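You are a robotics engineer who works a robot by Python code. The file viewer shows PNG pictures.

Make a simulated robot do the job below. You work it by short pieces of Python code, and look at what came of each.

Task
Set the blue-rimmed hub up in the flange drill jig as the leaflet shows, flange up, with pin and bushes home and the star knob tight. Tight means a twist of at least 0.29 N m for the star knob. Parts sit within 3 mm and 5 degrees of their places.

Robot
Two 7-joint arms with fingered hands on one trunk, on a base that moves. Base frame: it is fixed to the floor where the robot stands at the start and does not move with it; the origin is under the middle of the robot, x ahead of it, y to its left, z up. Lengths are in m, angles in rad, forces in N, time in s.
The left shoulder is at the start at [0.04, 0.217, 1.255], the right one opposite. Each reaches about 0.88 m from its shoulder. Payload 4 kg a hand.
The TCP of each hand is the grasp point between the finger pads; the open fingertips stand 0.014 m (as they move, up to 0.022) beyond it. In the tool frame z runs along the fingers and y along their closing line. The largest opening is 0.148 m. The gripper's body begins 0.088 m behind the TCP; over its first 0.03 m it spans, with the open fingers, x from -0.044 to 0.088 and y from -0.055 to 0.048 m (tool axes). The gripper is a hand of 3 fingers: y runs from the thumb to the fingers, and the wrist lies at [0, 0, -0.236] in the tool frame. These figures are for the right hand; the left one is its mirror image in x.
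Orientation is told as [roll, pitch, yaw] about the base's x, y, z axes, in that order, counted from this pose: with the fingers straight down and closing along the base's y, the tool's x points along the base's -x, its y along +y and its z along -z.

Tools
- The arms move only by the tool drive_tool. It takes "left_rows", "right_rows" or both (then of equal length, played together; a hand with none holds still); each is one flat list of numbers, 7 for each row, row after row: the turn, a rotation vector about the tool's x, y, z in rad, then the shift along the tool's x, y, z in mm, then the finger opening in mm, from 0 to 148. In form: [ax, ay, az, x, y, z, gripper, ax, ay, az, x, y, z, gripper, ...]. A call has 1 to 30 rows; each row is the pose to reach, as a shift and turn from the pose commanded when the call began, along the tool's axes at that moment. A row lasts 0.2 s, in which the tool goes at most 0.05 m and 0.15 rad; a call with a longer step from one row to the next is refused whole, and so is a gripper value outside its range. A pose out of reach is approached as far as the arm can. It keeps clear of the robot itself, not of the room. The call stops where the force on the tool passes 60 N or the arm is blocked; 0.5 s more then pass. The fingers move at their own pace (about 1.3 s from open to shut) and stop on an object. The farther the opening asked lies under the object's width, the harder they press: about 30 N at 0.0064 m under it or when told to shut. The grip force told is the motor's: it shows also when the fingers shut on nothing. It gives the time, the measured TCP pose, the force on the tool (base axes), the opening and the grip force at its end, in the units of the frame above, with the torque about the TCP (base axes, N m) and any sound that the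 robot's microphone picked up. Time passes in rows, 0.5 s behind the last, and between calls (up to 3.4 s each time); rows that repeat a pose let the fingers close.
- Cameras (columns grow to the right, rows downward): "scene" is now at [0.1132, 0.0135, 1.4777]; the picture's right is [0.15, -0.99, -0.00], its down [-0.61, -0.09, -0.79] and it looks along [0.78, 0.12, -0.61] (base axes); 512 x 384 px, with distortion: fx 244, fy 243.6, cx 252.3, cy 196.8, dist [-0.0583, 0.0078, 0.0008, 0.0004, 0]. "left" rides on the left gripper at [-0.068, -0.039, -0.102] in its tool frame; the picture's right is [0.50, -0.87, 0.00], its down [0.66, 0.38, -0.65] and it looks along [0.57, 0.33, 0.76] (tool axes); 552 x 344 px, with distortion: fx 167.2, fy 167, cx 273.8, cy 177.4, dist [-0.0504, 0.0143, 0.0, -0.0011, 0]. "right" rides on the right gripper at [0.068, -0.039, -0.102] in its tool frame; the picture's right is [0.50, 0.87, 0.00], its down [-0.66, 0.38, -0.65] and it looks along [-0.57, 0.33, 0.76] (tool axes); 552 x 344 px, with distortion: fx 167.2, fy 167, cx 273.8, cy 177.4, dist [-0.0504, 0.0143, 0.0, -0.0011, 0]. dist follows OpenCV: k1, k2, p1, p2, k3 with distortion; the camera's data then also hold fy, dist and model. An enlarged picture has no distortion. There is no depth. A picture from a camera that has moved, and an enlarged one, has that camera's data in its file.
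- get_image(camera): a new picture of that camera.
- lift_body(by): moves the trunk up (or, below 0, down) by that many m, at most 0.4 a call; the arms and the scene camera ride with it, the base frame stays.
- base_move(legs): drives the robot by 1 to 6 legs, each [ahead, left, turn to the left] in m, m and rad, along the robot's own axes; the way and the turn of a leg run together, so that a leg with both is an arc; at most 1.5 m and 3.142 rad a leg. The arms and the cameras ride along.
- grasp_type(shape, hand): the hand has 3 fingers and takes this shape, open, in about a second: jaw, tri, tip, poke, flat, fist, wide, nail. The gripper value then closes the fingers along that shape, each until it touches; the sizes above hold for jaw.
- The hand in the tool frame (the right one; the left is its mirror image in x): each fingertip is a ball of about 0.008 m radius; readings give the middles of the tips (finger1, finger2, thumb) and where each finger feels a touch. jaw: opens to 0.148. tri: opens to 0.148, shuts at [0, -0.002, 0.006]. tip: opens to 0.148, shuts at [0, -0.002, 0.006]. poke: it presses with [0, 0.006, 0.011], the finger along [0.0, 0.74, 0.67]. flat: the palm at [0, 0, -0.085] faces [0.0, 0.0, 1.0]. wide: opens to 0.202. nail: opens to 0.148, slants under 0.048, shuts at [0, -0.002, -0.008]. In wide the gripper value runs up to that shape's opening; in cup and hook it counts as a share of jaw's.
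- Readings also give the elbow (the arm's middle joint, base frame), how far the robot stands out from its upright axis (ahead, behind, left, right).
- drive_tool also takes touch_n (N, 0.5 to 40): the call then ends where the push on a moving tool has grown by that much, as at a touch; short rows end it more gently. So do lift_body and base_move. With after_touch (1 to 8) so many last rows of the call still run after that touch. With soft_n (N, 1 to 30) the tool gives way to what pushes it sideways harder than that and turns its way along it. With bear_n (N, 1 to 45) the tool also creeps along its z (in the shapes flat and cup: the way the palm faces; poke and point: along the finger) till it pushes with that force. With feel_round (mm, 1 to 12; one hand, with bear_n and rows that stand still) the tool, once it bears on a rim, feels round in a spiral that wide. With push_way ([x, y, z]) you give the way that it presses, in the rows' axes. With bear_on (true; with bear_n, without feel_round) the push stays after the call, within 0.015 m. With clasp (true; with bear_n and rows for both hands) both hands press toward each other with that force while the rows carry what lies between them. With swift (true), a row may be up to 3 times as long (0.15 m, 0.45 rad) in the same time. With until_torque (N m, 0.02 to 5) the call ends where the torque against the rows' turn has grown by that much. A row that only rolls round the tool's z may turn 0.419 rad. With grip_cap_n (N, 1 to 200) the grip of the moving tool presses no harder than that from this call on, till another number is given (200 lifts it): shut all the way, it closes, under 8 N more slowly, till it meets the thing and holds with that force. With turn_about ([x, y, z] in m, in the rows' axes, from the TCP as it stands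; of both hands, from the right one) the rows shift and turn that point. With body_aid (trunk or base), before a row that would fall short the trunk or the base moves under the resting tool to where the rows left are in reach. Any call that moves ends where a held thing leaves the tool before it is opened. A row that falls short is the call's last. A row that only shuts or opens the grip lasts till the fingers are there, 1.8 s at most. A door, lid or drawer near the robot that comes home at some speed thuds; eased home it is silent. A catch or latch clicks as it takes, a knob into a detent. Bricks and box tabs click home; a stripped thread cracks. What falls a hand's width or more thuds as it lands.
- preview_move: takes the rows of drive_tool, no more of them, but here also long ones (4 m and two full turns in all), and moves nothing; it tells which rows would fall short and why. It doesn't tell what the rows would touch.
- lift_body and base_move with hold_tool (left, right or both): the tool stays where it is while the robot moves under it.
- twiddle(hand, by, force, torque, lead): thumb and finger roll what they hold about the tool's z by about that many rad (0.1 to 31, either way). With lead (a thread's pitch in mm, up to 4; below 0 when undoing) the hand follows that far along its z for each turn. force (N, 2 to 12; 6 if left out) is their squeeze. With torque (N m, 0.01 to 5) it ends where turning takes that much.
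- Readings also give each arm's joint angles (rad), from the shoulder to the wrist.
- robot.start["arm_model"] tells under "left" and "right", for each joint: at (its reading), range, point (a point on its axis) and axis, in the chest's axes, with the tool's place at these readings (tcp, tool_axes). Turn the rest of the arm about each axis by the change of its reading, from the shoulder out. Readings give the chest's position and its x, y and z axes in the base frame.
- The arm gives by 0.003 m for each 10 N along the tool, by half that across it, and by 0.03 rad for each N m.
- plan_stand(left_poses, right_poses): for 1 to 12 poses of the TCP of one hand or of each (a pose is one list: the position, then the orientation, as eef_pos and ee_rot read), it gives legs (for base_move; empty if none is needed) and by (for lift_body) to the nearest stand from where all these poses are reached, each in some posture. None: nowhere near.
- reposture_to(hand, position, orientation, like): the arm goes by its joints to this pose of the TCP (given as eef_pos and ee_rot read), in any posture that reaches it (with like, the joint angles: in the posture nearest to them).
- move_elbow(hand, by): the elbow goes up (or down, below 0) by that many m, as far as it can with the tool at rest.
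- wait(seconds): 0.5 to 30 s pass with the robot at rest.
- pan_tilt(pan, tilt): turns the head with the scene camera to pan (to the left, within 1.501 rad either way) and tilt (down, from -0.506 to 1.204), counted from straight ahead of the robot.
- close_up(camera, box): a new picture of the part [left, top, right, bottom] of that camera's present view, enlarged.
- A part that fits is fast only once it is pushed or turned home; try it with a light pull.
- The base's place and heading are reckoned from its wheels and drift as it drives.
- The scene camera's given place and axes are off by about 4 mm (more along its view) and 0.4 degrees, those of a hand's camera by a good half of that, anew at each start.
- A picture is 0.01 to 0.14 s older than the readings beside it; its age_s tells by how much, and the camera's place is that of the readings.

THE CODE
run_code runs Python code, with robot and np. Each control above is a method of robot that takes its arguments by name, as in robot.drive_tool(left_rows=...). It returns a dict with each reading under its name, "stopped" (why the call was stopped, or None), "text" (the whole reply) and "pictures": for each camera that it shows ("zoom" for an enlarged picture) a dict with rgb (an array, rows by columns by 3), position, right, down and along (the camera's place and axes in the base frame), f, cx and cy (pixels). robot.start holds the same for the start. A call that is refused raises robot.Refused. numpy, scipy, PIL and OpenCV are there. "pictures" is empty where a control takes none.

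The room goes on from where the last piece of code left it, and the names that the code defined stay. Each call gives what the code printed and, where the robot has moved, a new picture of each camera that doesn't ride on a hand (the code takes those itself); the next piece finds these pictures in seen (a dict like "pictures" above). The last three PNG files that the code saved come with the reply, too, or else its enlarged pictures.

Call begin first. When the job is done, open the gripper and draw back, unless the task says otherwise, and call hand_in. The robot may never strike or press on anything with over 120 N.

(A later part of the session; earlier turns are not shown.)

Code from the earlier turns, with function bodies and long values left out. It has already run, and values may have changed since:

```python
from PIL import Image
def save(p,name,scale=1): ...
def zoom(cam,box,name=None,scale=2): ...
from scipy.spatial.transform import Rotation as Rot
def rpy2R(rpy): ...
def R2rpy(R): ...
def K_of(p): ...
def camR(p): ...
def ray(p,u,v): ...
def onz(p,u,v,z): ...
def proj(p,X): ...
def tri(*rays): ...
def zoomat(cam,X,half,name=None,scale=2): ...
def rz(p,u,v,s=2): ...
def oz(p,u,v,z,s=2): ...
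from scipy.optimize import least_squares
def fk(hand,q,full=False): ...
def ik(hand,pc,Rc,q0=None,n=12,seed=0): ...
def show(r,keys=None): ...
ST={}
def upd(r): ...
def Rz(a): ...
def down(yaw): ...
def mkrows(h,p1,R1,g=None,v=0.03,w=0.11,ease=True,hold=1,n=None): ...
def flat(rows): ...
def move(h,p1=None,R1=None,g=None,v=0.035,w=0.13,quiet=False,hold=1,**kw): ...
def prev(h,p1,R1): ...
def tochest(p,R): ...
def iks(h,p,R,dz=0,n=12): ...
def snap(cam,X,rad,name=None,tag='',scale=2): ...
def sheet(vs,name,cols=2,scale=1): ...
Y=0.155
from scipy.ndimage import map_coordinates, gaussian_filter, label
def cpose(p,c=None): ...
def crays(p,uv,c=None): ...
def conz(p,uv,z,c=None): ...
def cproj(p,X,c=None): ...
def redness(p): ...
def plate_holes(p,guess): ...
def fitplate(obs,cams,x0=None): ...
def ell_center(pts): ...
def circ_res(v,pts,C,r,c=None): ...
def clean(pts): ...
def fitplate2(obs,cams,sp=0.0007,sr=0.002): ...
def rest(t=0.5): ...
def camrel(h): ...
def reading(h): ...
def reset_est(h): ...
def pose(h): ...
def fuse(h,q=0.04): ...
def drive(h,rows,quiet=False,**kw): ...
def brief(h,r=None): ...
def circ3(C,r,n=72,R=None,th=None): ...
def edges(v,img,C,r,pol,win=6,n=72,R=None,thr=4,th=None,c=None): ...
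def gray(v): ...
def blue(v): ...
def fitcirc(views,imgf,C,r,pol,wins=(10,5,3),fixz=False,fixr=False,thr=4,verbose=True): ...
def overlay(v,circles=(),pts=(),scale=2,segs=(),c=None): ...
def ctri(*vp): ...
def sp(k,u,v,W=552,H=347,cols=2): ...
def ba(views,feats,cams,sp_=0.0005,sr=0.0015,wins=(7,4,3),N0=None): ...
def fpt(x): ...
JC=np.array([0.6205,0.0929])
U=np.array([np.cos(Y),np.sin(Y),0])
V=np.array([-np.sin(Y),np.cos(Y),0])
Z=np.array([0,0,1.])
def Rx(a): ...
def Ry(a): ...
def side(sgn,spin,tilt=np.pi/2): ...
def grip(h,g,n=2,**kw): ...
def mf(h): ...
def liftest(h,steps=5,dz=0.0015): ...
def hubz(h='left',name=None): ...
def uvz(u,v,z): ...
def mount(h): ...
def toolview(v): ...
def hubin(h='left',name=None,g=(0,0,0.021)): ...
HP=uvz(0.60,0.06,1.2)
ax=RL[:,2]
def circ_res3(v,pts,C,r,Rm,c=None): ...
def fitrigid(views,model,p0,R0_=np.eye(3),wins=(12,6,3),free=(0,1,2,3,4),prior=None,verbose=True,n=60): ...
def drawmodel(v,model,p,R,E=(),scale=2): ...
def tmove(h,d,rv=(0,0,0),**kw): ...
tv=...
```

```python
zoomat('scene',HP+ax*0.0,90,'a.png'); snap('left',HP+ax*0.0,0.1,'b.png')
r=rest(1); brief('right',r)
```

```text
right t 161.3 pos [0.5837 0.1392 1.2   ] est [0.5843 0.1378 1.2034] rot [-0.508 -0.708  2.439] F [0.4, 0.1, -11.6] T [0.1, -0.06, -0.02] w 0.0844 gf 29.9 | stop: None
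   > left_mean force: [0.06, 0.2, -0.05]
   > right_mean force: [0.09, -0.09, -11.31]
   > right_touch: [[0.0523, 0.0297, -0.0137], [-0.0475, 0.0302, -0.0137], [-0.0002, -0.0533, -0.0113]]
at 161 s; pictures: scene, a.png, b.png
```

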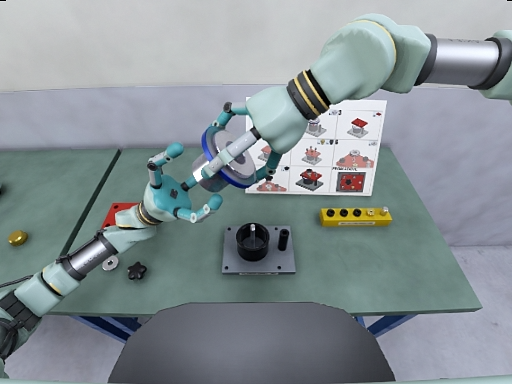

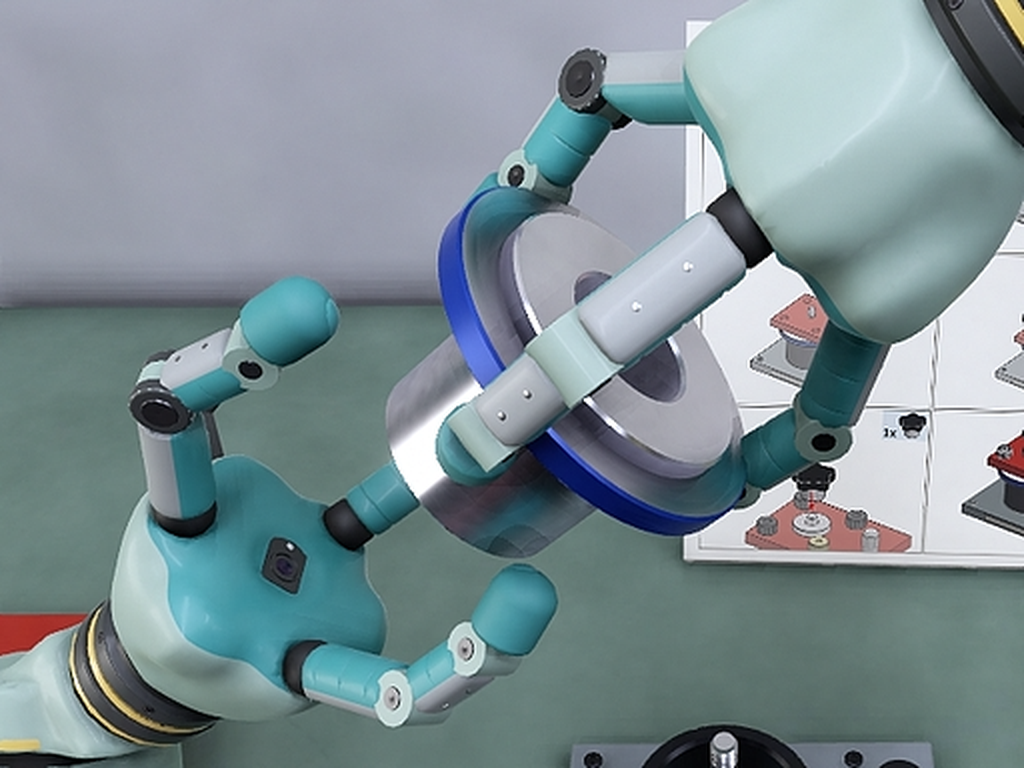

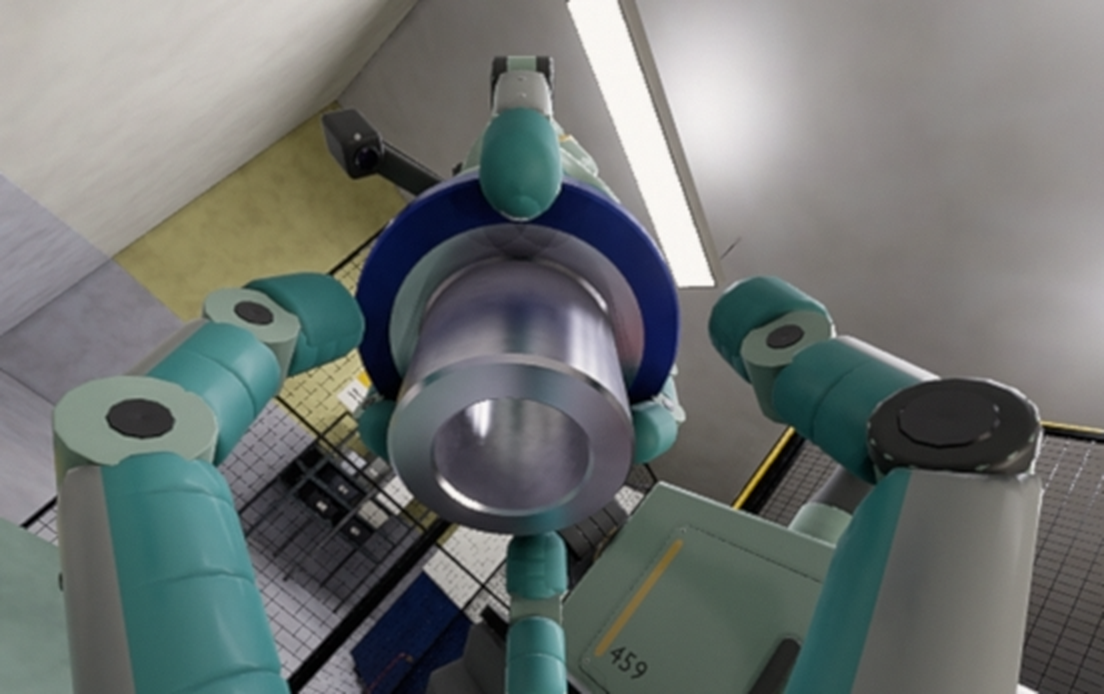

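```python
tmove('left',[0,0,-50],v=0.02,quiet=True)
move('left',uvz(0.60,0.26,1.15),side(-1,0,1.6),g=148,quiet=True)
print(ST['left_elbow'])
reset_est('right')
move('right',uvz(0.62,0.0,1.12),down(Y+2.094),v=0.012,w=0.05,hold=3); print(ST['right_fingertips'],ST['right_width'])
p,R=pose('right')
tv=toolview(snap('right',p,0.09,'a.png'))
zoomat('scene',p,80,'b.png'); vl=snap('left',p-[0,0,0.02],0.08,'c.png')
```

```text
[0.2367, 0.6058, 1.1809]
right t 171.1 pos [0.6122 0.0944 1.1175] est [0.6124 0.095  1.1187] rot [-0.006  0.002  2.249] F [-0.3, 0.5, -12.1] T [0.08, -0.08, -0.04] w 0.0856 gf 29.2 | stop: None
   > left_mean force: [0.28, -0.15, -0.1]
   > right_mean force: [0.17, 0.11, -11.71]
   > right_touch: [[0.0503, 0.0304, -0.0141], [-0.048, 0.0293, -0.0143], [0.0006, -0.0532, -0.0171]]
[[0.0432, 0.0252, 0.0036], [-0.0391, 0.026, 0.0038], [0.0005, -0.0555, 0.0049]] 0.0856
at 171 s; pictures: scene, a.png, b.png, c.png
```

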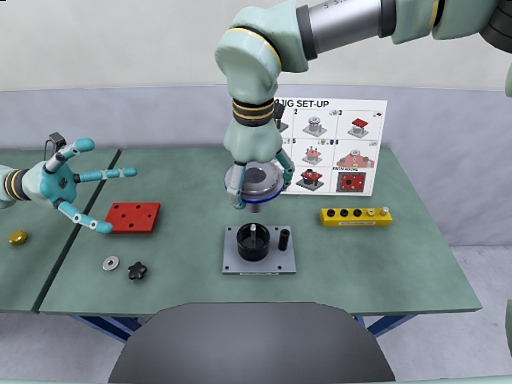

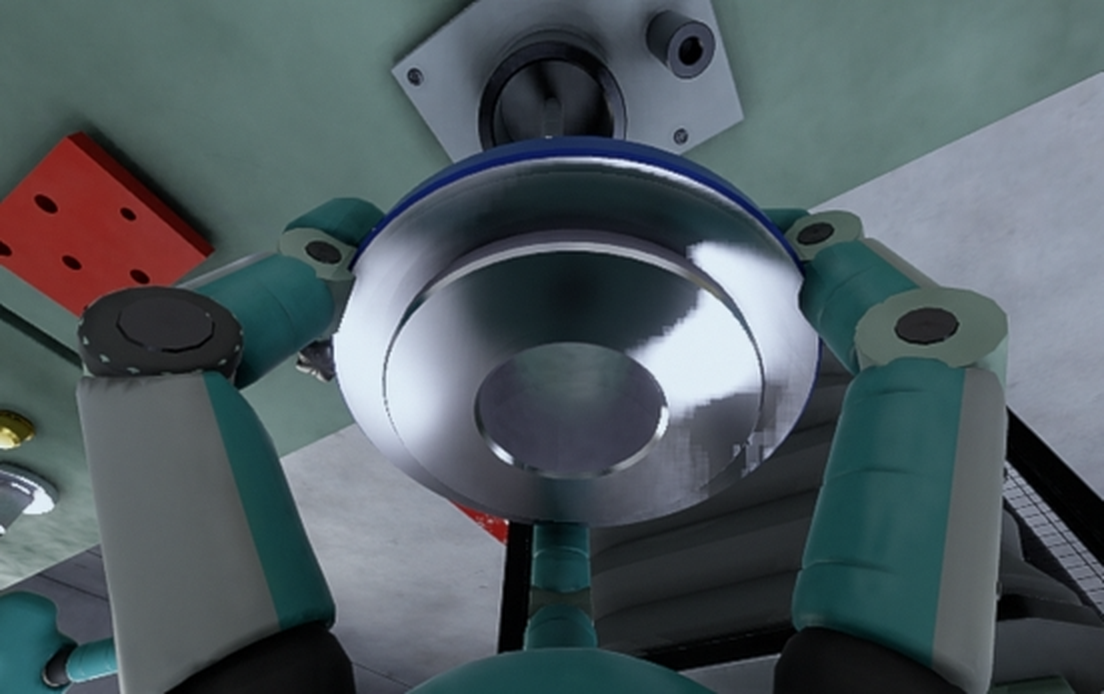

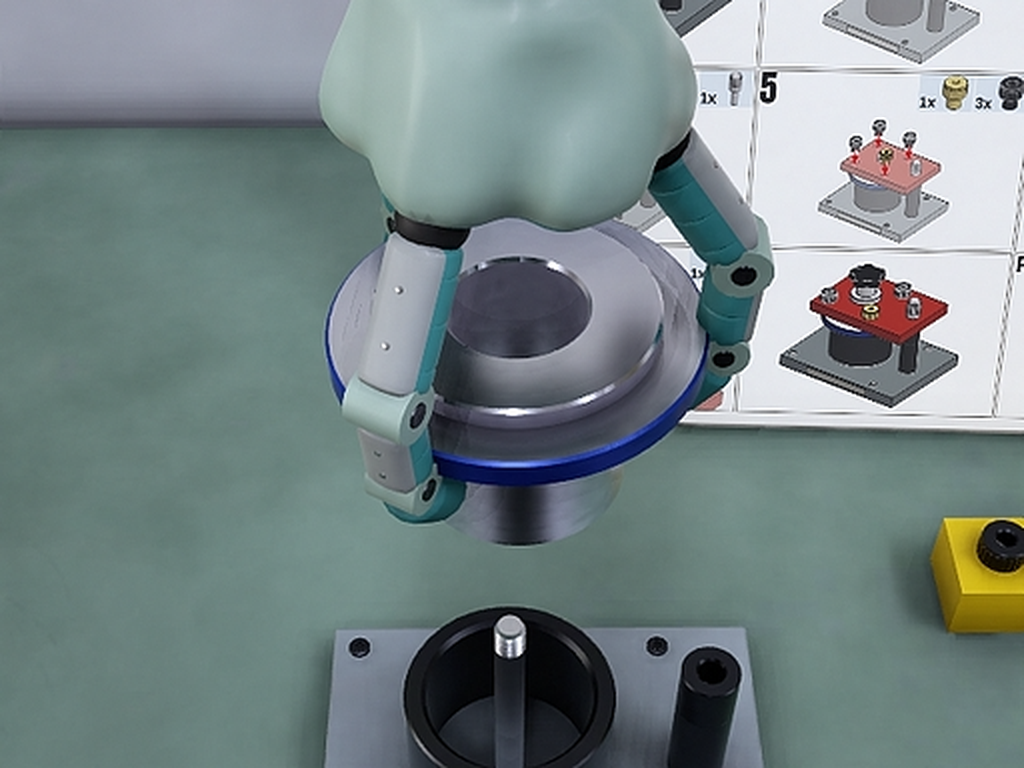

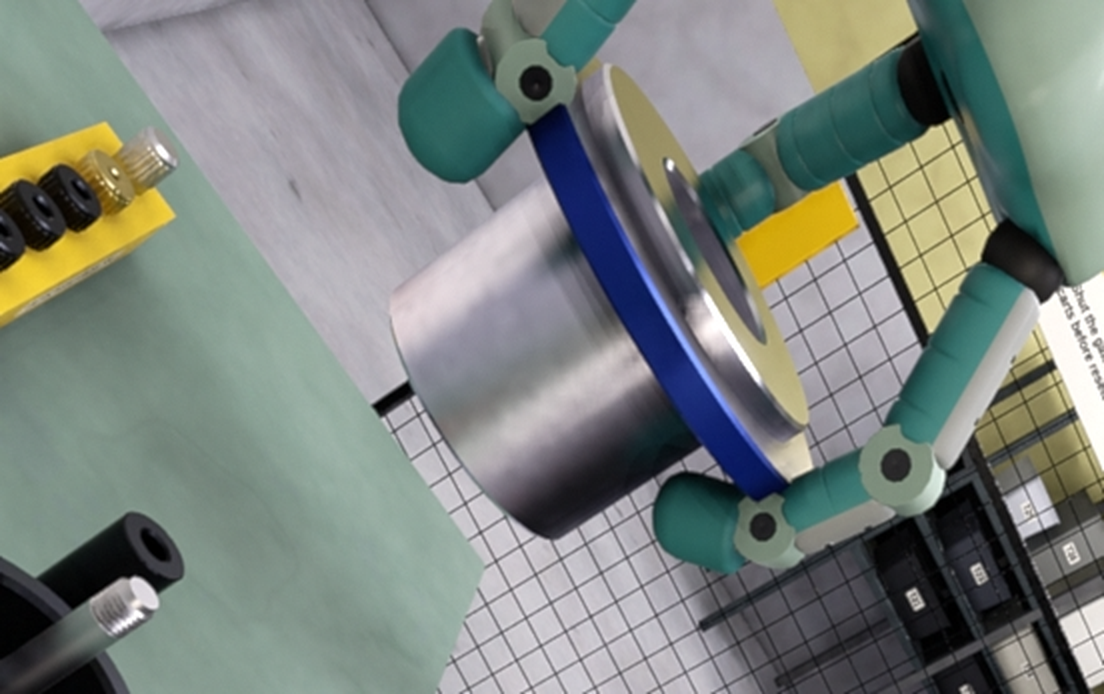

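```python
hubmodel=[((0,0,-0.009),0.0555,blue,0,3),((0,0,-0.0172),0.0208,gray,0,4),((0,0,-0.0165),0.0408,gray,0,3)]
ph,Rh,E=fitrigid([tv],hubmodel,np.array([0.002,0.004,-0.011]),wins=(8,5,3))
im1=drawmodel(tv,hubmodel,ph,Rh,E)
pR,RRe=pose('right')
full=[((0,0,0),0.056),((0,0,-0.009),0.056),((0,0,-0.0172),0.0208),((0,0,-0.0165),0.0408),((0,0,0.0525),0.033),((0,0,0.03),0.033)]
im2=drawmodel(vl,full,pR+RRe@ph,RRe@Rh)
Image.fromarray(im1).save('a.png'); Image.fromarray(im2).save('b.png')
```

```text
fit p [  2.878    2.0147 -12.0576] rot [-0.0615 -0.0107  0.    ] med 0.56 [40, 56, 59]
at 171 s; pictures: a.png, b.png
```

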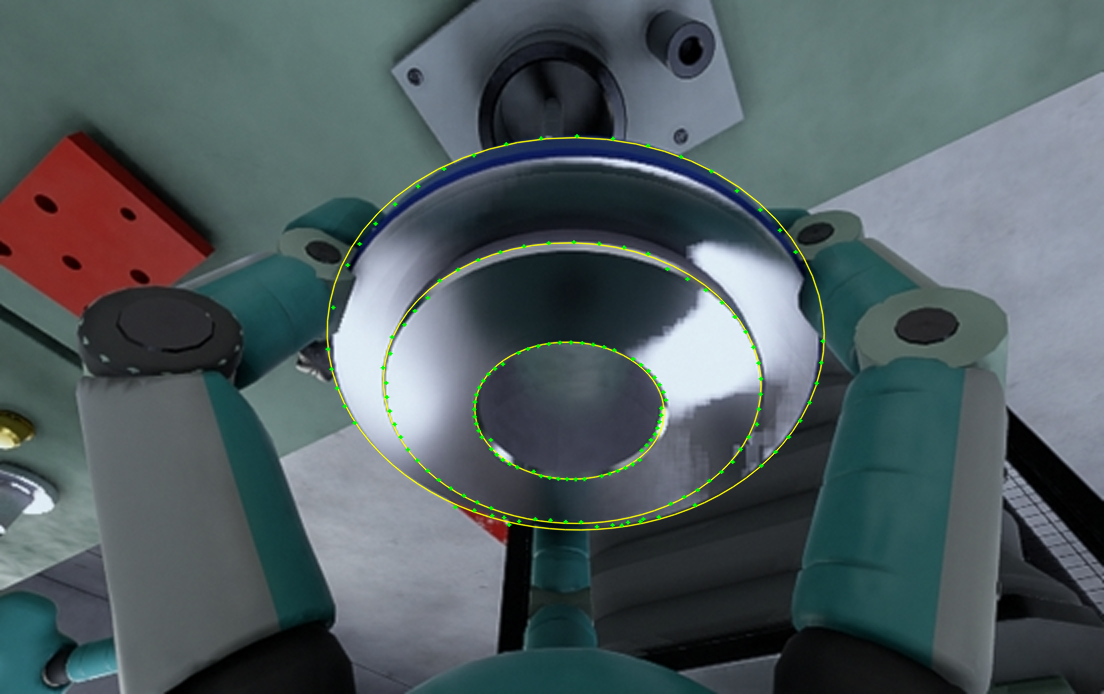

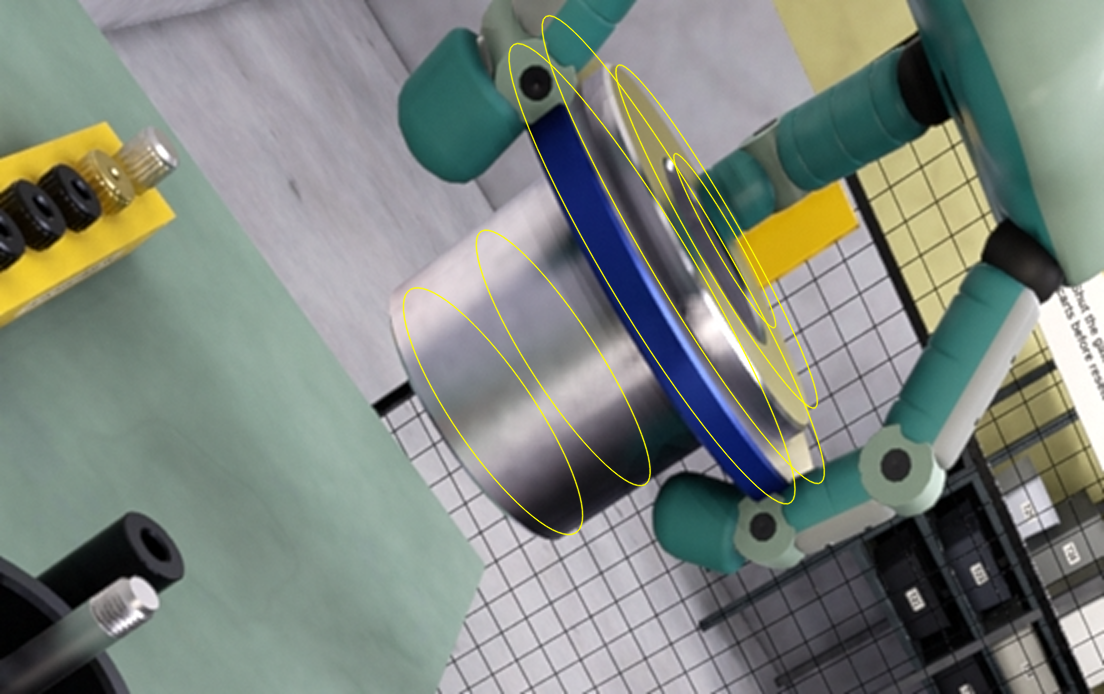

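```python
def inframe(v,p,R):
    """view with its camera pose expressed in frame (p,R)"""
    w=dict(v); w['position']=R.T@(np.array(v['position'])-p)
    for k in('right','down','along'): w[k]=R.T@np.array(v[k])
    return w
def cedge(v,A,B,win,n=20,thr=3):
    """strongest colour edge near the projected 3D segment"""
    a,b=cproj(v,np.array([A,B])); t=(b-a)/np.linalg.norm(b-a); e=np.array([t[1],-t[0]]); out=[]
    im=v['rgb'].astype(float); H,W=im.shape[:2]; s=np.arange(-win,win+.01,0.1)
    for f in np.linspace(0,1,n):
        p=a+(b-a)*f
        if not(win<p[0]<W-win-1 and win<p[1]<H-win-1): continue
        g=0
        for ch in range(3):
            val=sum(map_coordinates(im[...,ch],[p[1]+e[1]*s+t[1]*k,p[0]+e[0]*s+t[0]*k],order=1) for k in(-1,0,1))/3
            g=g+(np.gradient(gaussian_filter(val,7))*10)**2
        g=np.sqrt(g/3); j=np.argmax(g)
        if 3<j<len(s)-4 and g[j]>thr: out.append(p+e*s[j])
    return np.array(out).reshape(-1,2)
def sil(v,A,B,r):
    o,_=cpose(v); ax=(B-A)/np.linalg.norm(B-A); w=(o-A)-((o-A)@ax)*ax; D=np.linalg.norm(w); w/=D; s=np.cross(ax,w)
    c=r/D; return [(A+r*(c*w+sg*np.sqrt(1-c*c)*s),B+r*(c*w+sg*np.sqrt(1-c*c)*s)) for sg in(1,-1)]
def cylres(v,pts,A,ax,r):
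    o,d=crays(v,pts); n=np.cross(d,ax); n/=np.linalg.norm(n,axis=1)[:,None]
    return (np.abs(n@(A-o))-r)/np.linalg.norm(A-o)*v['f']
def fitcyl(views,A,B,r,wins=(12,6,3),freer=False,tilt=True):
    A=np.array(A,float);B=np.array(B,float)
    for win in wins:
        E=[np.vstack([cedge(v,a,b,win) for a,b in sil(v,A,B,r)]) for v in views]
        def un(x): return A+[x[0],x[1],0],B+([x[2],x[3],0] if tilt else [x[0],x[1],0]),r+(x[4] if freer else 0)
        def f(x):
            a,b,rr=un(x); ax=(b-a)/np.linalg.norm(b-a)
            return np.r_[np.concatenate([cylres(v,e,a,ax,rr) for v,e in zip(views,E)]),x/0.02]
        s=least_squares(f,np.zeros(5),loss='cauchy',f_scale=max(0.5,win/6),x_scale=0.001); A,B,r=un(s.x)
    print('cyl',A*1000,B*1000,r*1000,'dir',(B-A)/np.linalg.norm(B-A),'med',np.median(np.abs(s.fun)).round(2),[len(e) for e in E])
    return A,B,r,E
move('left',uvz(0.56,0.20,1.09),side(-1,0,1.5),quiet=True); print(ST['left_elbow'])
sv=[]
for yaw in (2.094,3.14,3.9):
    move('right',uvz(0.625,0.0,1.09),down(Y+yaw),v=0.012,w=0.08,hold=2,quiet=True)
    p,R=pose('right'); sv.append(inframe(snap('left',p-[0,0,0.015],0.06),p,R))
A,B,r_,E=fitcyl(sv,ph+Rh@[0,0,0.025],ph+Rh@[0,0,0.05],0.033,freer=True)
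sheet([overlay(v,[],[e],1,sil(v,A,B,r_)) for v,e in zip(sv,E)],'a.png')
```

```text
[0.2232, 0.6008, 1.1706]
cyl [ 0.3124  4.2906 12.8936] [ 0.355   5.5231 37.8449] 33.386805038888355 dir [0.0017 0.0493 0.9988] med 0.23 [40, 40, 40]
at 181 s; pictures: scene, a.png
```

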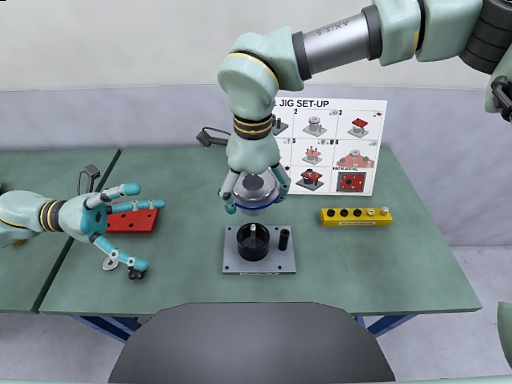

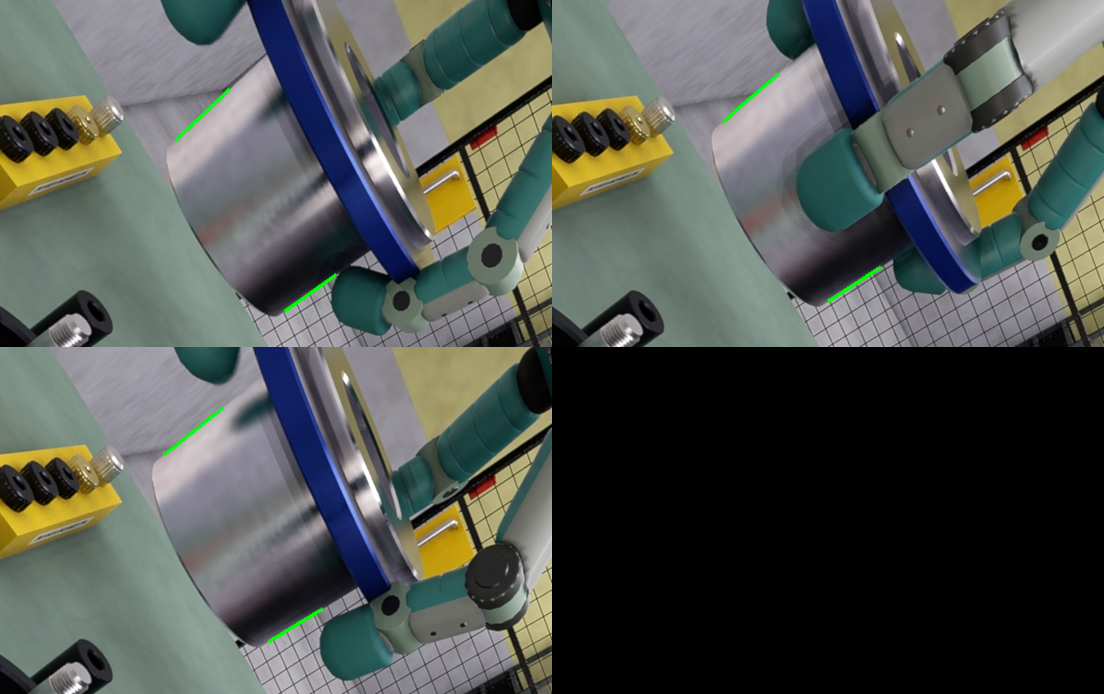

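```python
def align(d):
    d=np.array(d,float)/np.linalg.norm(d); c=np.cross(d,[0,0,1.]); s=np.linalg.norm(c)
    return Rot.from_rotvec(c/s*np.arcsin(s)).as_matrix() if s>1e-9 else np.eye(3)
RH=down(Y+np.pi)@align([-0.002,0.053,1]); bend=np.array([0.0012,0.0055,0.0415])
move('left',uvz(0.58,0.20,1.02),side(-1,0,1.3),quiet=True); print(ST['left_elbow'])
move('right',np.r_[JC,1.0]-RH@bend,RH,v=0.012,w=0.08,hold=2)
r=move('right',np.r_[JC,0.932]-RH@bend,RH,v=0.008,touch_n=4,hold=3)
vl=snap('left',np.r_[JC,0.93],0.065); vs_=snap('scene',np.r_[JC,0.93],0.07)
for v in(vl,vs_):
    print(v['cam'])
    A,B,r_,E=fitcyl([v],np.r_[JC,0.95],np.r_[JC,0.936],0.0333,tilt=False,wins=(10,5,3))
    A2,B2,r2,E2=fitcyl([v],np.r_[JC,0.915],np.r_[JC,0.875],0.0425,tilt=False,wins=(10,5,3))
    Image.fromarray(overlay(v,[np.r_[JC,0.9236,0.0425]],E+E2,2)).save('a.png' if v is vl else 'b.png')
```

```text
[0.2436, 0.5976, 1.1538]
right t 185.6 pos [0.6202 0.0954 1.0418] est [0.6191 0.0958 1.0417] rot [-0.052 -0.001 -2.985] F [0.2, 0.1, -11.8] T [0.06, 0.04, -0.01] w 0.0856 gf 30.0 | stop: None
   > left_mean force: [0.5, -0.01, -0.35]
   > right_mean force: [-0.17, 0.35, -11.32]
   > right_touch: [[0.0507, 0.0297, -0.0141], [-0.0476, 0.0285, -0.0146], [-0.0003, -0.0528, -0.0172]]
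right t 189.2 pos [0.6189 0.0945 0.974 ] est [0.6188 0.0957 0.9738] rot [-0.052  0.002 -2.984] F [-0.7, 0.2, -11.1] T [0.04, 0.05, 0.02] w 0.0855 gf 30.5 | stop: None
   > left_mean force: [0.04, -0.01, 0.01]
   > right_mean force: [-0.21, 0.31, -11.85]
   > right_touch: [[0.0505, 0.0299, -0.015], [-0.0472, 0.029, -0.0139], [0.0003, -0.0533, -0.0176]]
left
cyl [622.2622  77.3123 950.    ] [622.2622  77.3123 936.    ] 33.300000000000004 dir [ 0.  0. -1.] med 0.11 [39]
cyl [619.0134  96.9651 915.    ] [619.0134  96.9651 875.    ] 42.5 dir [ 0.  0. -1.] med 0.07 [39]
scene
cyl [614.7459  95.6427 950.    ] [614.7459  95.6427 936.    ] 33.300000000000004 dir [ 0.  0. -1.] med 1.32 [32]
cyl [623.9946  96.1487 915.    ] [623.9946  96.1487 875.    ] 42.5 dir [ 0.  0. -1.] med 0.16 [29]
at 189 s; pictures: scene, a.png, b.png
```

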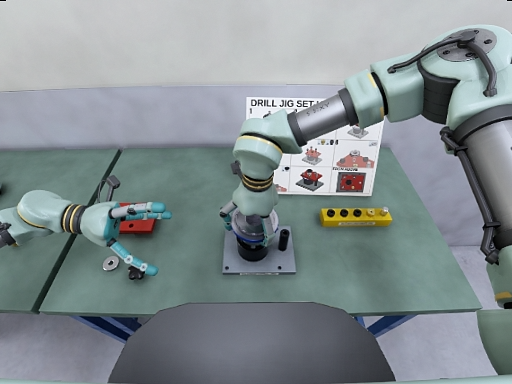

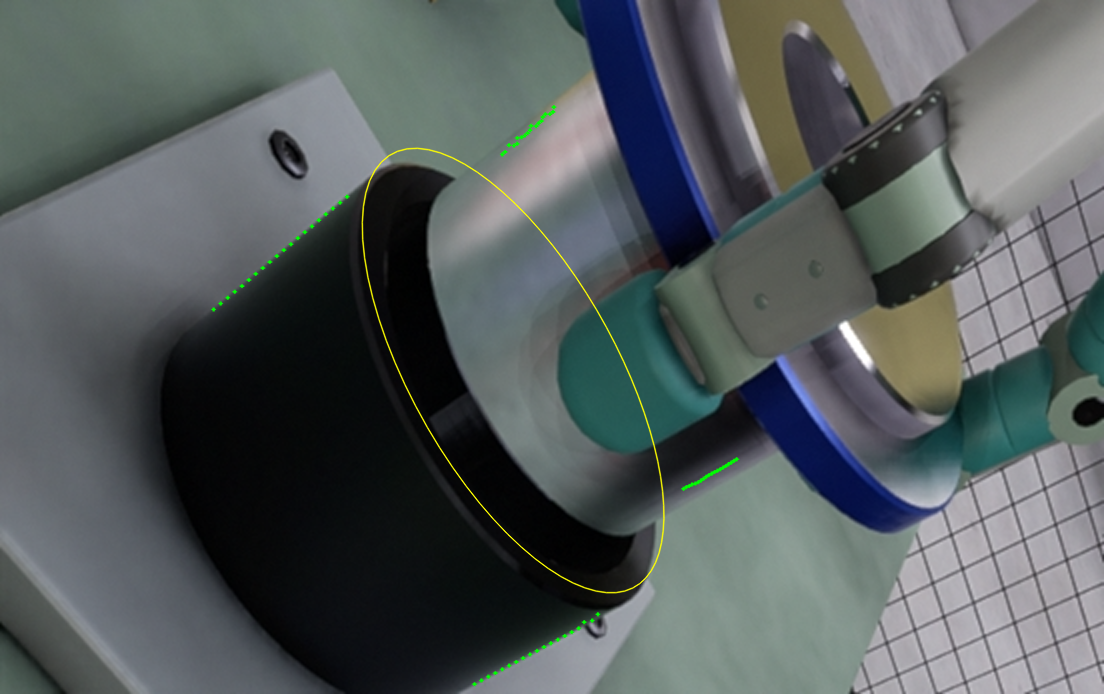

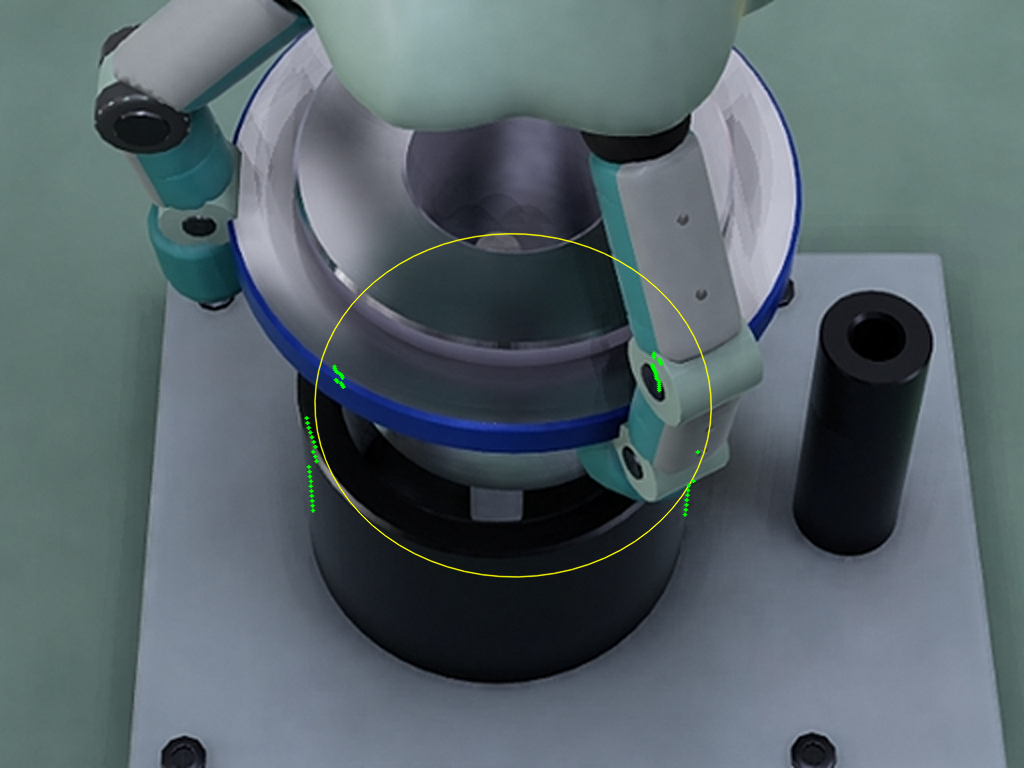

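```python
def P2(pts,s=2): return (np.array(pts,float)+0.5)/s-0.5
def lat(v,ptsA,ptsB,ref):
    """horizontal offset of the mid-plane between two vertical silhouettes from point ref: returns (unit normal, offset, radius)"""
    o,_=cpose(v); an=[]
    for pts in(ptsA,ptsB):
        _,d=crays(v,pts); an.append(np.mean(np.arctan2(d[:,1],d[:,0])))
    m=np.mean(an); n=np.array([-np.sin(m),np.cos(m)]); D=np.linalg.norm(np.array(ref[:2])-o[:2])
    return n,(o[:2]-ref[:2])@n*1000,abs(np.sin((an[0]-an[1])/2))*D*1000
print('left boss',lat(vl,P2([(470,167),(530,122),(585,80)]),P2([(660,521),(720,485),(770,455)]),JC))
print('left cup',lat(vl,P2([(213,310),(347,196)]),P2([(474,685),(598,614)]),JC))
for v in(vs_,):
    a,E=fitcirc([v],blue,np.r_[JC,0.987],0.056,-1,fixr=True,wins=(15,6,3))
    b,E2=fitcirc([v],gray,np.r_[JC+[0.003,0.003],0.866],0.0425,1,fixr=True,fixz=True,wins=(8,4,3),thr=8)
    print(a[:3]@np.c_[U,V,Z],b[:3]@np.c_[U,V,Z])
    Image.fromarray(overlay(v,[a,b],E+E2,2)).save('b.png')
print(np.r_[JC,0]@np.c_[U,V,Z], cpose(vs_)[0]@np.c_[U,V,Z])
```

```text
left boss (array([0.9972, 0.0743]), np.float64(-0.3416247145630139), np.float64(33.391784348456625))
left cup (array([0.9974, 0.0715]), np.float64(-1.1522610923911578), np.float64(43.00698899749432))
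circle [0.6144 0.0931 1.0072 0.056 ] n [37] med 1.23
circle [0.6245 0.097  0.866  0.0425] n [37] med 0.33
[ 0.6214 -0.0028  1.0072] [ 0.6319 -0.0006  0.866 ]
[ 0.6274 -0.004   0.    ] [0.2974 0.0024 1.4627]
at 189 s; pictures: b.png
```

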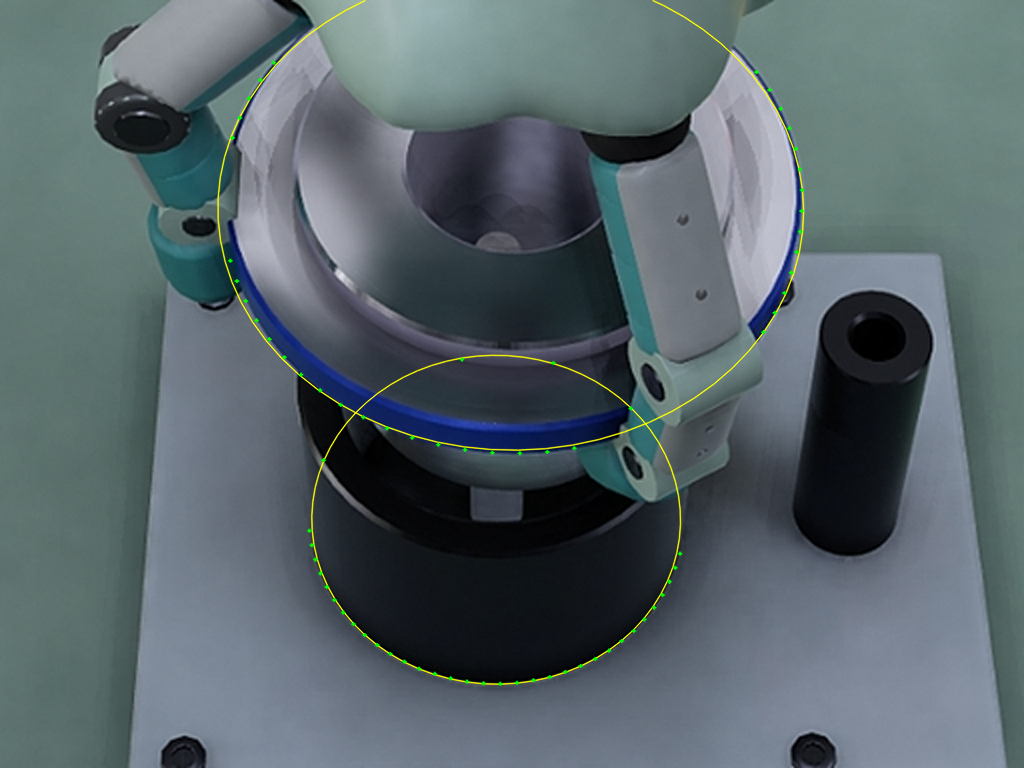

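```python
def wmove(h,d,**kw):
    p,R=pose(h); return move(h,p+(d[0]*U+d[1]*V+d[2]*Z)/1000,R,**kw)
wmove('right',[-0.8,2.7,0],quiet=True)
r=wmove('right',[0,0,-25],v=0.003,touch_n=5,hold=3)
vl=snap('left',np.r_[JC,0.93],0.065,'a.png'); vs_=snap('scene',np.r_[JC,0.93],0.07,'b.png')
```

```text
right t 193.1 pos [0.6175 0.0973 0.9502] est [0.6176 0.098  0.9489] rot [-0.052  0.002 -2.984] F [0.1, 0.8, -11.0] T [0.04, 0.04, 0.02] w 0.0855 gf 30.0 | stop: None
   > left_mean force: [-0.07, 0.08, 0.47]
   > right_mean force: [0.46, -0.01, -11.48]
   > right_touch: [[0.0506, 0.0298, -0.0145], [-0.0485, 0.0285, -0.0141], [-0.0001, -0.0531, -0.0171]]
at 193 s; pictures: scene, a.png, b.png
```

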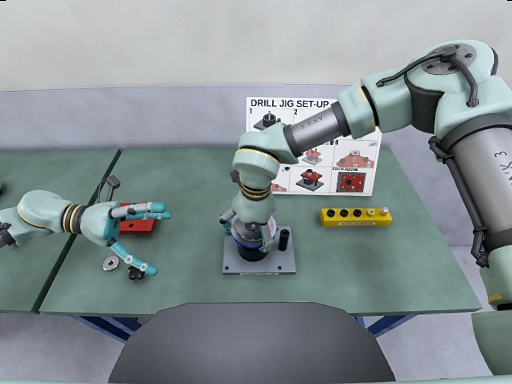

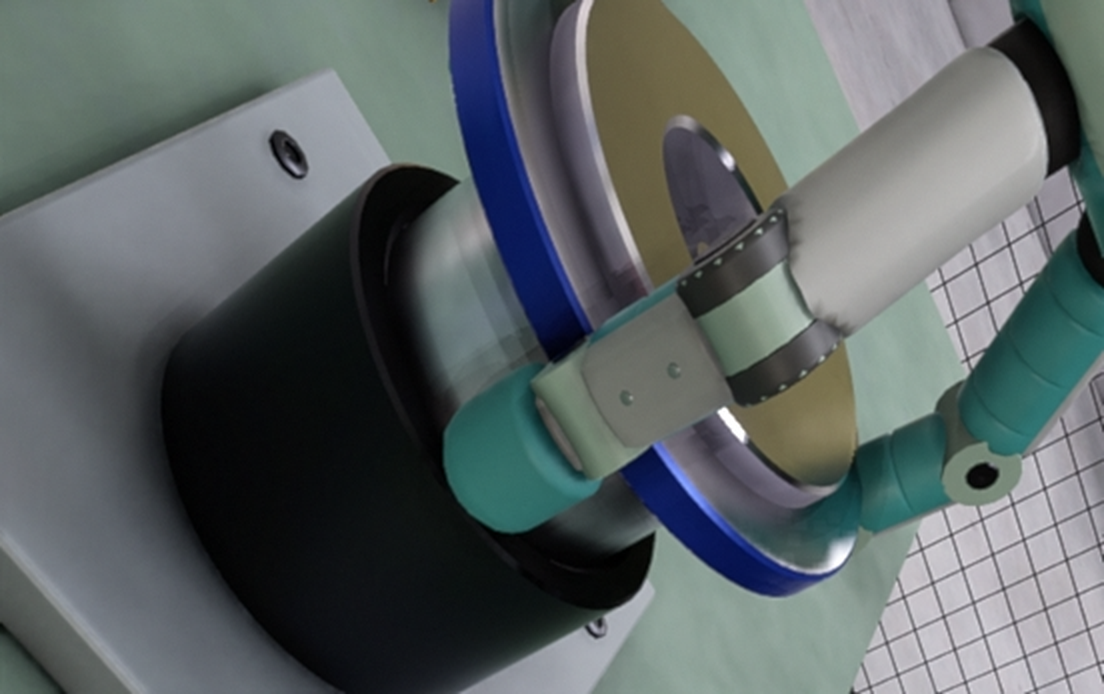

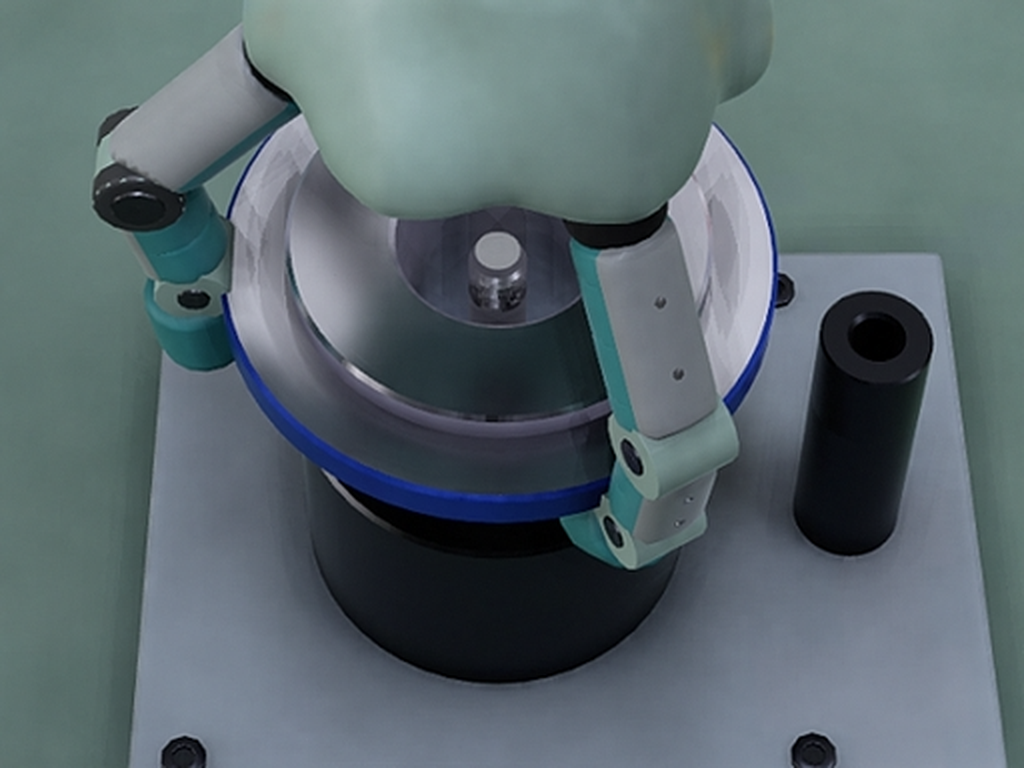

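```python
r=wmove('right',[0,0,-9],v=0.003,touch_n=5,hold=3)
for cap in (18,12,8,6):
    r=drive('right',[[0,0,0,0,0,0,0]]*5,quiet=True,grip_cap_n=cap); T=np.array(ST['right_fingertips'])
    print(cap,mf('right'),ST['right_width'],np.hypot(T[:,0]-0.0012,T[:,1]-0.003),ST['right_touch'])
    if np.hypot(T[:,0]-0.0012,T[:,1]-0.003).min()>0.053: break
vl=snap('left',np.r_[JC,0.93],0.065,'a.png')
```

```text
right t 194.9 pos [0.6181 0.0972 0.9396] est [0.6177 0.0979 0.9399] rot [-0.052  0.002 -2.984] F [0.1, -0.4, -11.4] T [0.07, 0.05, 0.02] w 0.0855 gf 29.8 | stop: None
   > left_mean force: [-0.08, -0.17, -0.06]
   > right_mean force: [-0.14, 0.12, -11.4]
   > right_touch: [[0.0508, 0.0301, -0.0146], [-0.0487, 0.0288, -0.0142], [0.0002, -0.0527, -0.0176]]
18 [  0.1    0.02 -11.44] 0.0885 [0.0475 0.0477 0.0588] [[0.0505, 0.0306, -0.0139], [-0.0474, 0.0291, -0.0137], [-0.0001, -0.0545, -0.0159]]
12 [  0.09  -0.19 -11.54] 0.0903 [0.0487 0.0485 0.0598] [[0.0501, 0.0286, -0.0144], [-0.0472, 0.0291, -0.0131], [-0.0005, -0.0546, -0.016]]
8 [ -0.03   0.87 -10.97] 0.0909 [0.0498 0.0512 0.0622] [[0.0497, 0.0289, -0.0134], [-0.0496, 0.0282, -0.0118], [0.0001, -0.0536, -0.0076]]
6 [  0.49   1.55 -10.07] 0.0922 [0.0498 0.0507 0.0633] [[0.0504, 0.0281, -0.012], [-0.048, 0.028, -0.0124], [0.0002, -0.0556, -0.0092]]
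at 200 s; pictures: scene, a.png
```

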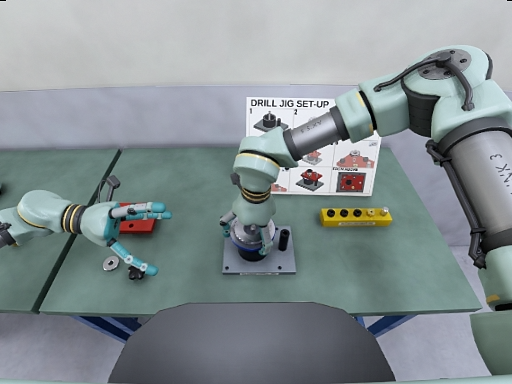

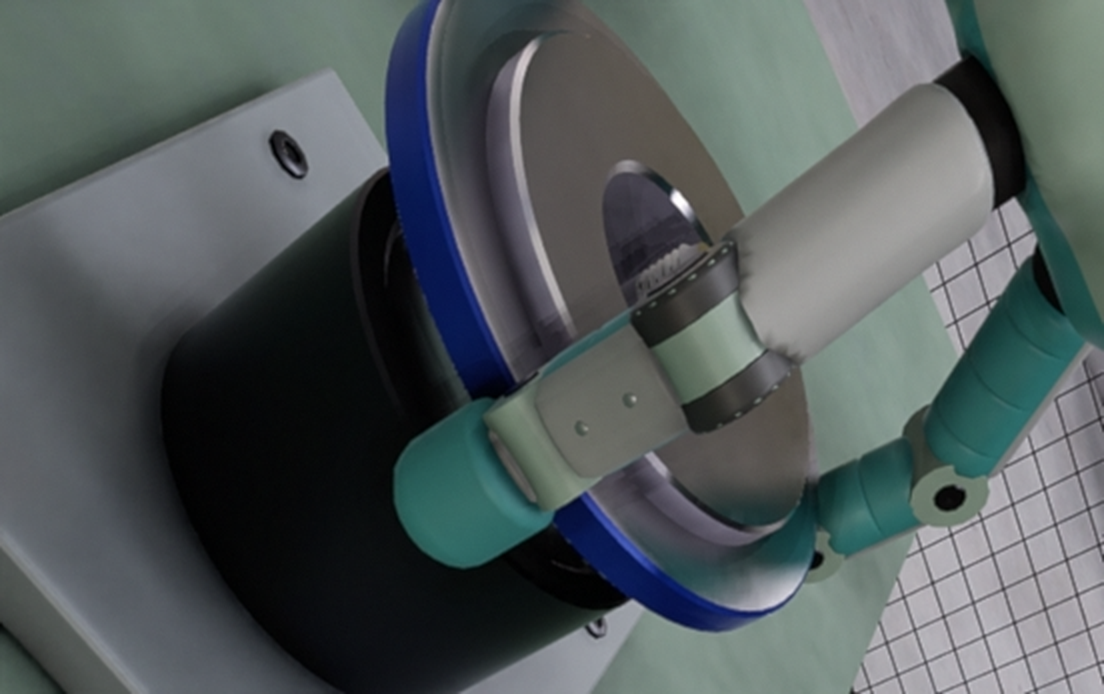

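```python
def stat(h='right'):
    T=np.array(ST[h+'_fingertips']); print(ST[h+'_eef_pos'],mf(h),ST[h+'_torque'],ST[h+'_width'],ST[h+'_gripper_force'],np.hypot(T[:,0]-0.0012,T[:,1]-0.003),ST.get(h+'_touch') if (h+'_touch') in ST['text'] else None, ST['stopped'])
r=wmove('right',[0,0,-4],v=0.002,touch_n=4,hold=3,quiet=True); stat()
r=drive('right',[[0,0,0,0,0,0,97]]*4,quiet=True,grip_cap_n=12); stat()
vl=snap('left',np.r_[JC,0.93],0.065,'a.png')
```

```text
[0.6188, 0.0972, 0.9367] [-0.16  1.71 -8.09] [0.25, 0.08, 0.08] 0.0922 6.0 [0.0492 0.0507 0.0633] [[0.0501, 0.0287, -0.0116], [-0.0494, 0.0279, -0.0125], [-0.0002, -0.0546, -0.0083]] None
[0.6184, 0.0969, 0.9391] [ 0.53 -2.64 -6.58] [0.38, 0.06, 0.02] 0.1053 12.2 [0.0616 0.0612 0.0607] [[0.0485, 0.0302, 0.0061], [-0.0479, 0.03, 0.0056], [-0.0003, -0.0533, 0.0092]] None
at 203 s; pictures: scene, a.png
```

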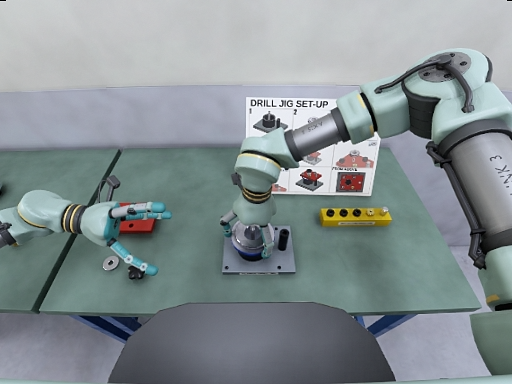

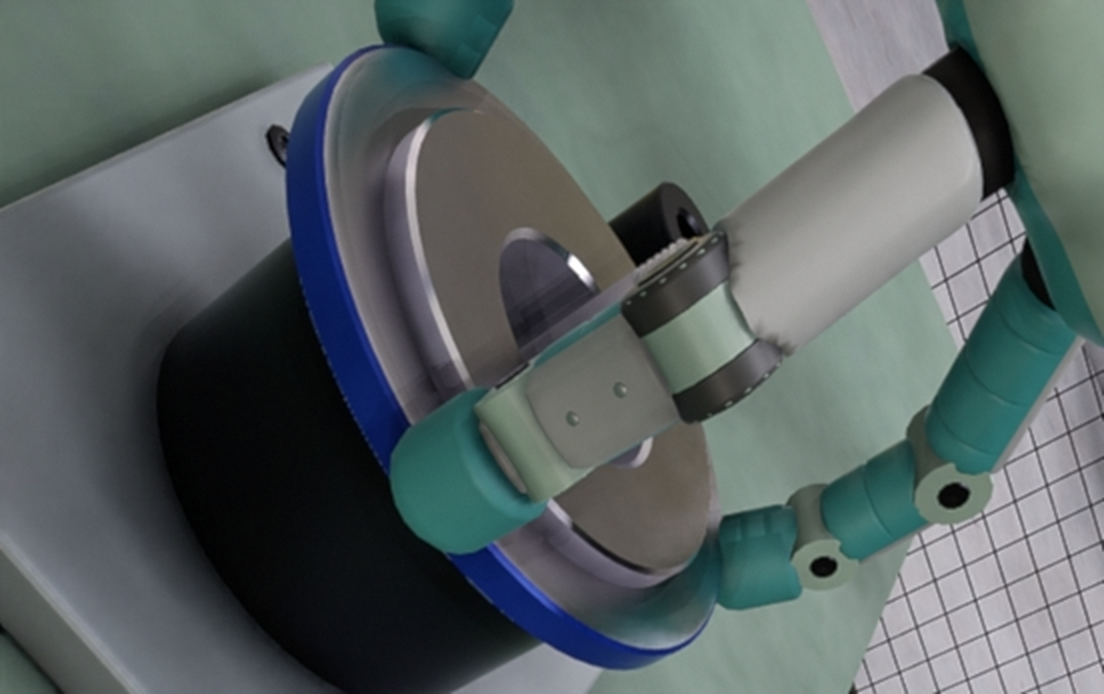

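```python
brief('right',r)
r=wmove('right',[0,0,-4],v=0.001,touch_n=6,hold=3); stat()
r=grip('right',135,3,grip_cap_n=200)
reset_est('right')
move('right',np.r_[JC,1.03],down(Y+np.pi),v=0.015)
vl=snap('left',np.r_[JC,0.93],0.065,'a.png'); vs_=snap('scene',np.r_[JC,0.93],0.08,'b.png'); vr=snap('right',np.r_[JC,0.93],0.1,'c.png')
```

```text
right t 203.2 pos [0.6184 0.0969 0.9391] est [0.6181 0.0973 0.9367] rot [-0.068  0.002 -2.987] F [1.0, -4.5, -1.9] T [0.38, 0.06, 0.02] w 0.1053 gf 12.2 | stop: None
   > left_mean force: [0.1, 0.05, -0.18]
   > right_mean force: [0.53, -2.64, -6.58]
   > right_touch: [[0.0485, 0.0302, 0.0061], [-0.0479, 0.03, 0.0056], [-0.0003, -0.0533, 0.0092]]
right t 205.1 pos [0.6208 0.0964 0.9435] est [0.6208 0.0964 0.9435] rot [-0.073  0.005 -2.988] F [-0.5, -5.5, 1.2] T [-0.02, -0.01, -0.01] w 0.1023 gf 4.9 | stop: stopped in row 7 (right hand): the force on the tool changed by as much as was asked; the commanded pose now lies on the row's line, as far along as the tool got
   > right_touch: [[0.0481, 0.0282, 0.0084], [-0.049, 0.0283, 0.0086], [-0.0006, -0.0517, 0.0142]]
   > stopped in row 7 (right hand): the force on the tool changed by as much as was asked; the commanded pose now lies on the row's line, as far along as the tool got
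[0.6208, 0.0964, 0.9435] [ 0.53 -2.64 -6.58] [-0.02, -0.01, -0.01] 0.1023 4.9 [0.0591 0.0616 0.0543] [[0.0481, 0.0282, 0.0084], [-0.049, 0.0283, 0.0086], [-0.0006, -0.0517, 0.0142]] stopped in row 7 (right hand): the force on the tool changed by as much as was asked; the commanded pose now lies on the row's line, as far along as the tool got
right t 207.7 pos [0.621  0.0964 0.9434] est [0.6209 0.0964 0.9434] rot [-0.072  0.003 -2.989] F [0.4, 0.3, 0.3] T [-0.02, -0.03, 0.0] w 0.136 gf 0.1 | stop: None
   > left_mean force: [-0.07, 0.15, -0.09]
   > right_mean force: [-0.1, -0.66, 2.21]
   tips [[0.0659, 0.0378, 0.0063], [-0.065, 0.037, 0.0061], [0.0005, -0.0759, 0.0057]]
right t 209.8 pos [0.6194 0.093  1.0277] est [0.6199 0.093  1.0288] rot [ 0.003  0.    -2.983] F [-0.1, -1.0, -1.0] T [0.0, -0.02, -0.01] w 0.136 gf 0.1 | stop: None
at 210 s; pictures: scene, a.png, b.png, c.png
```

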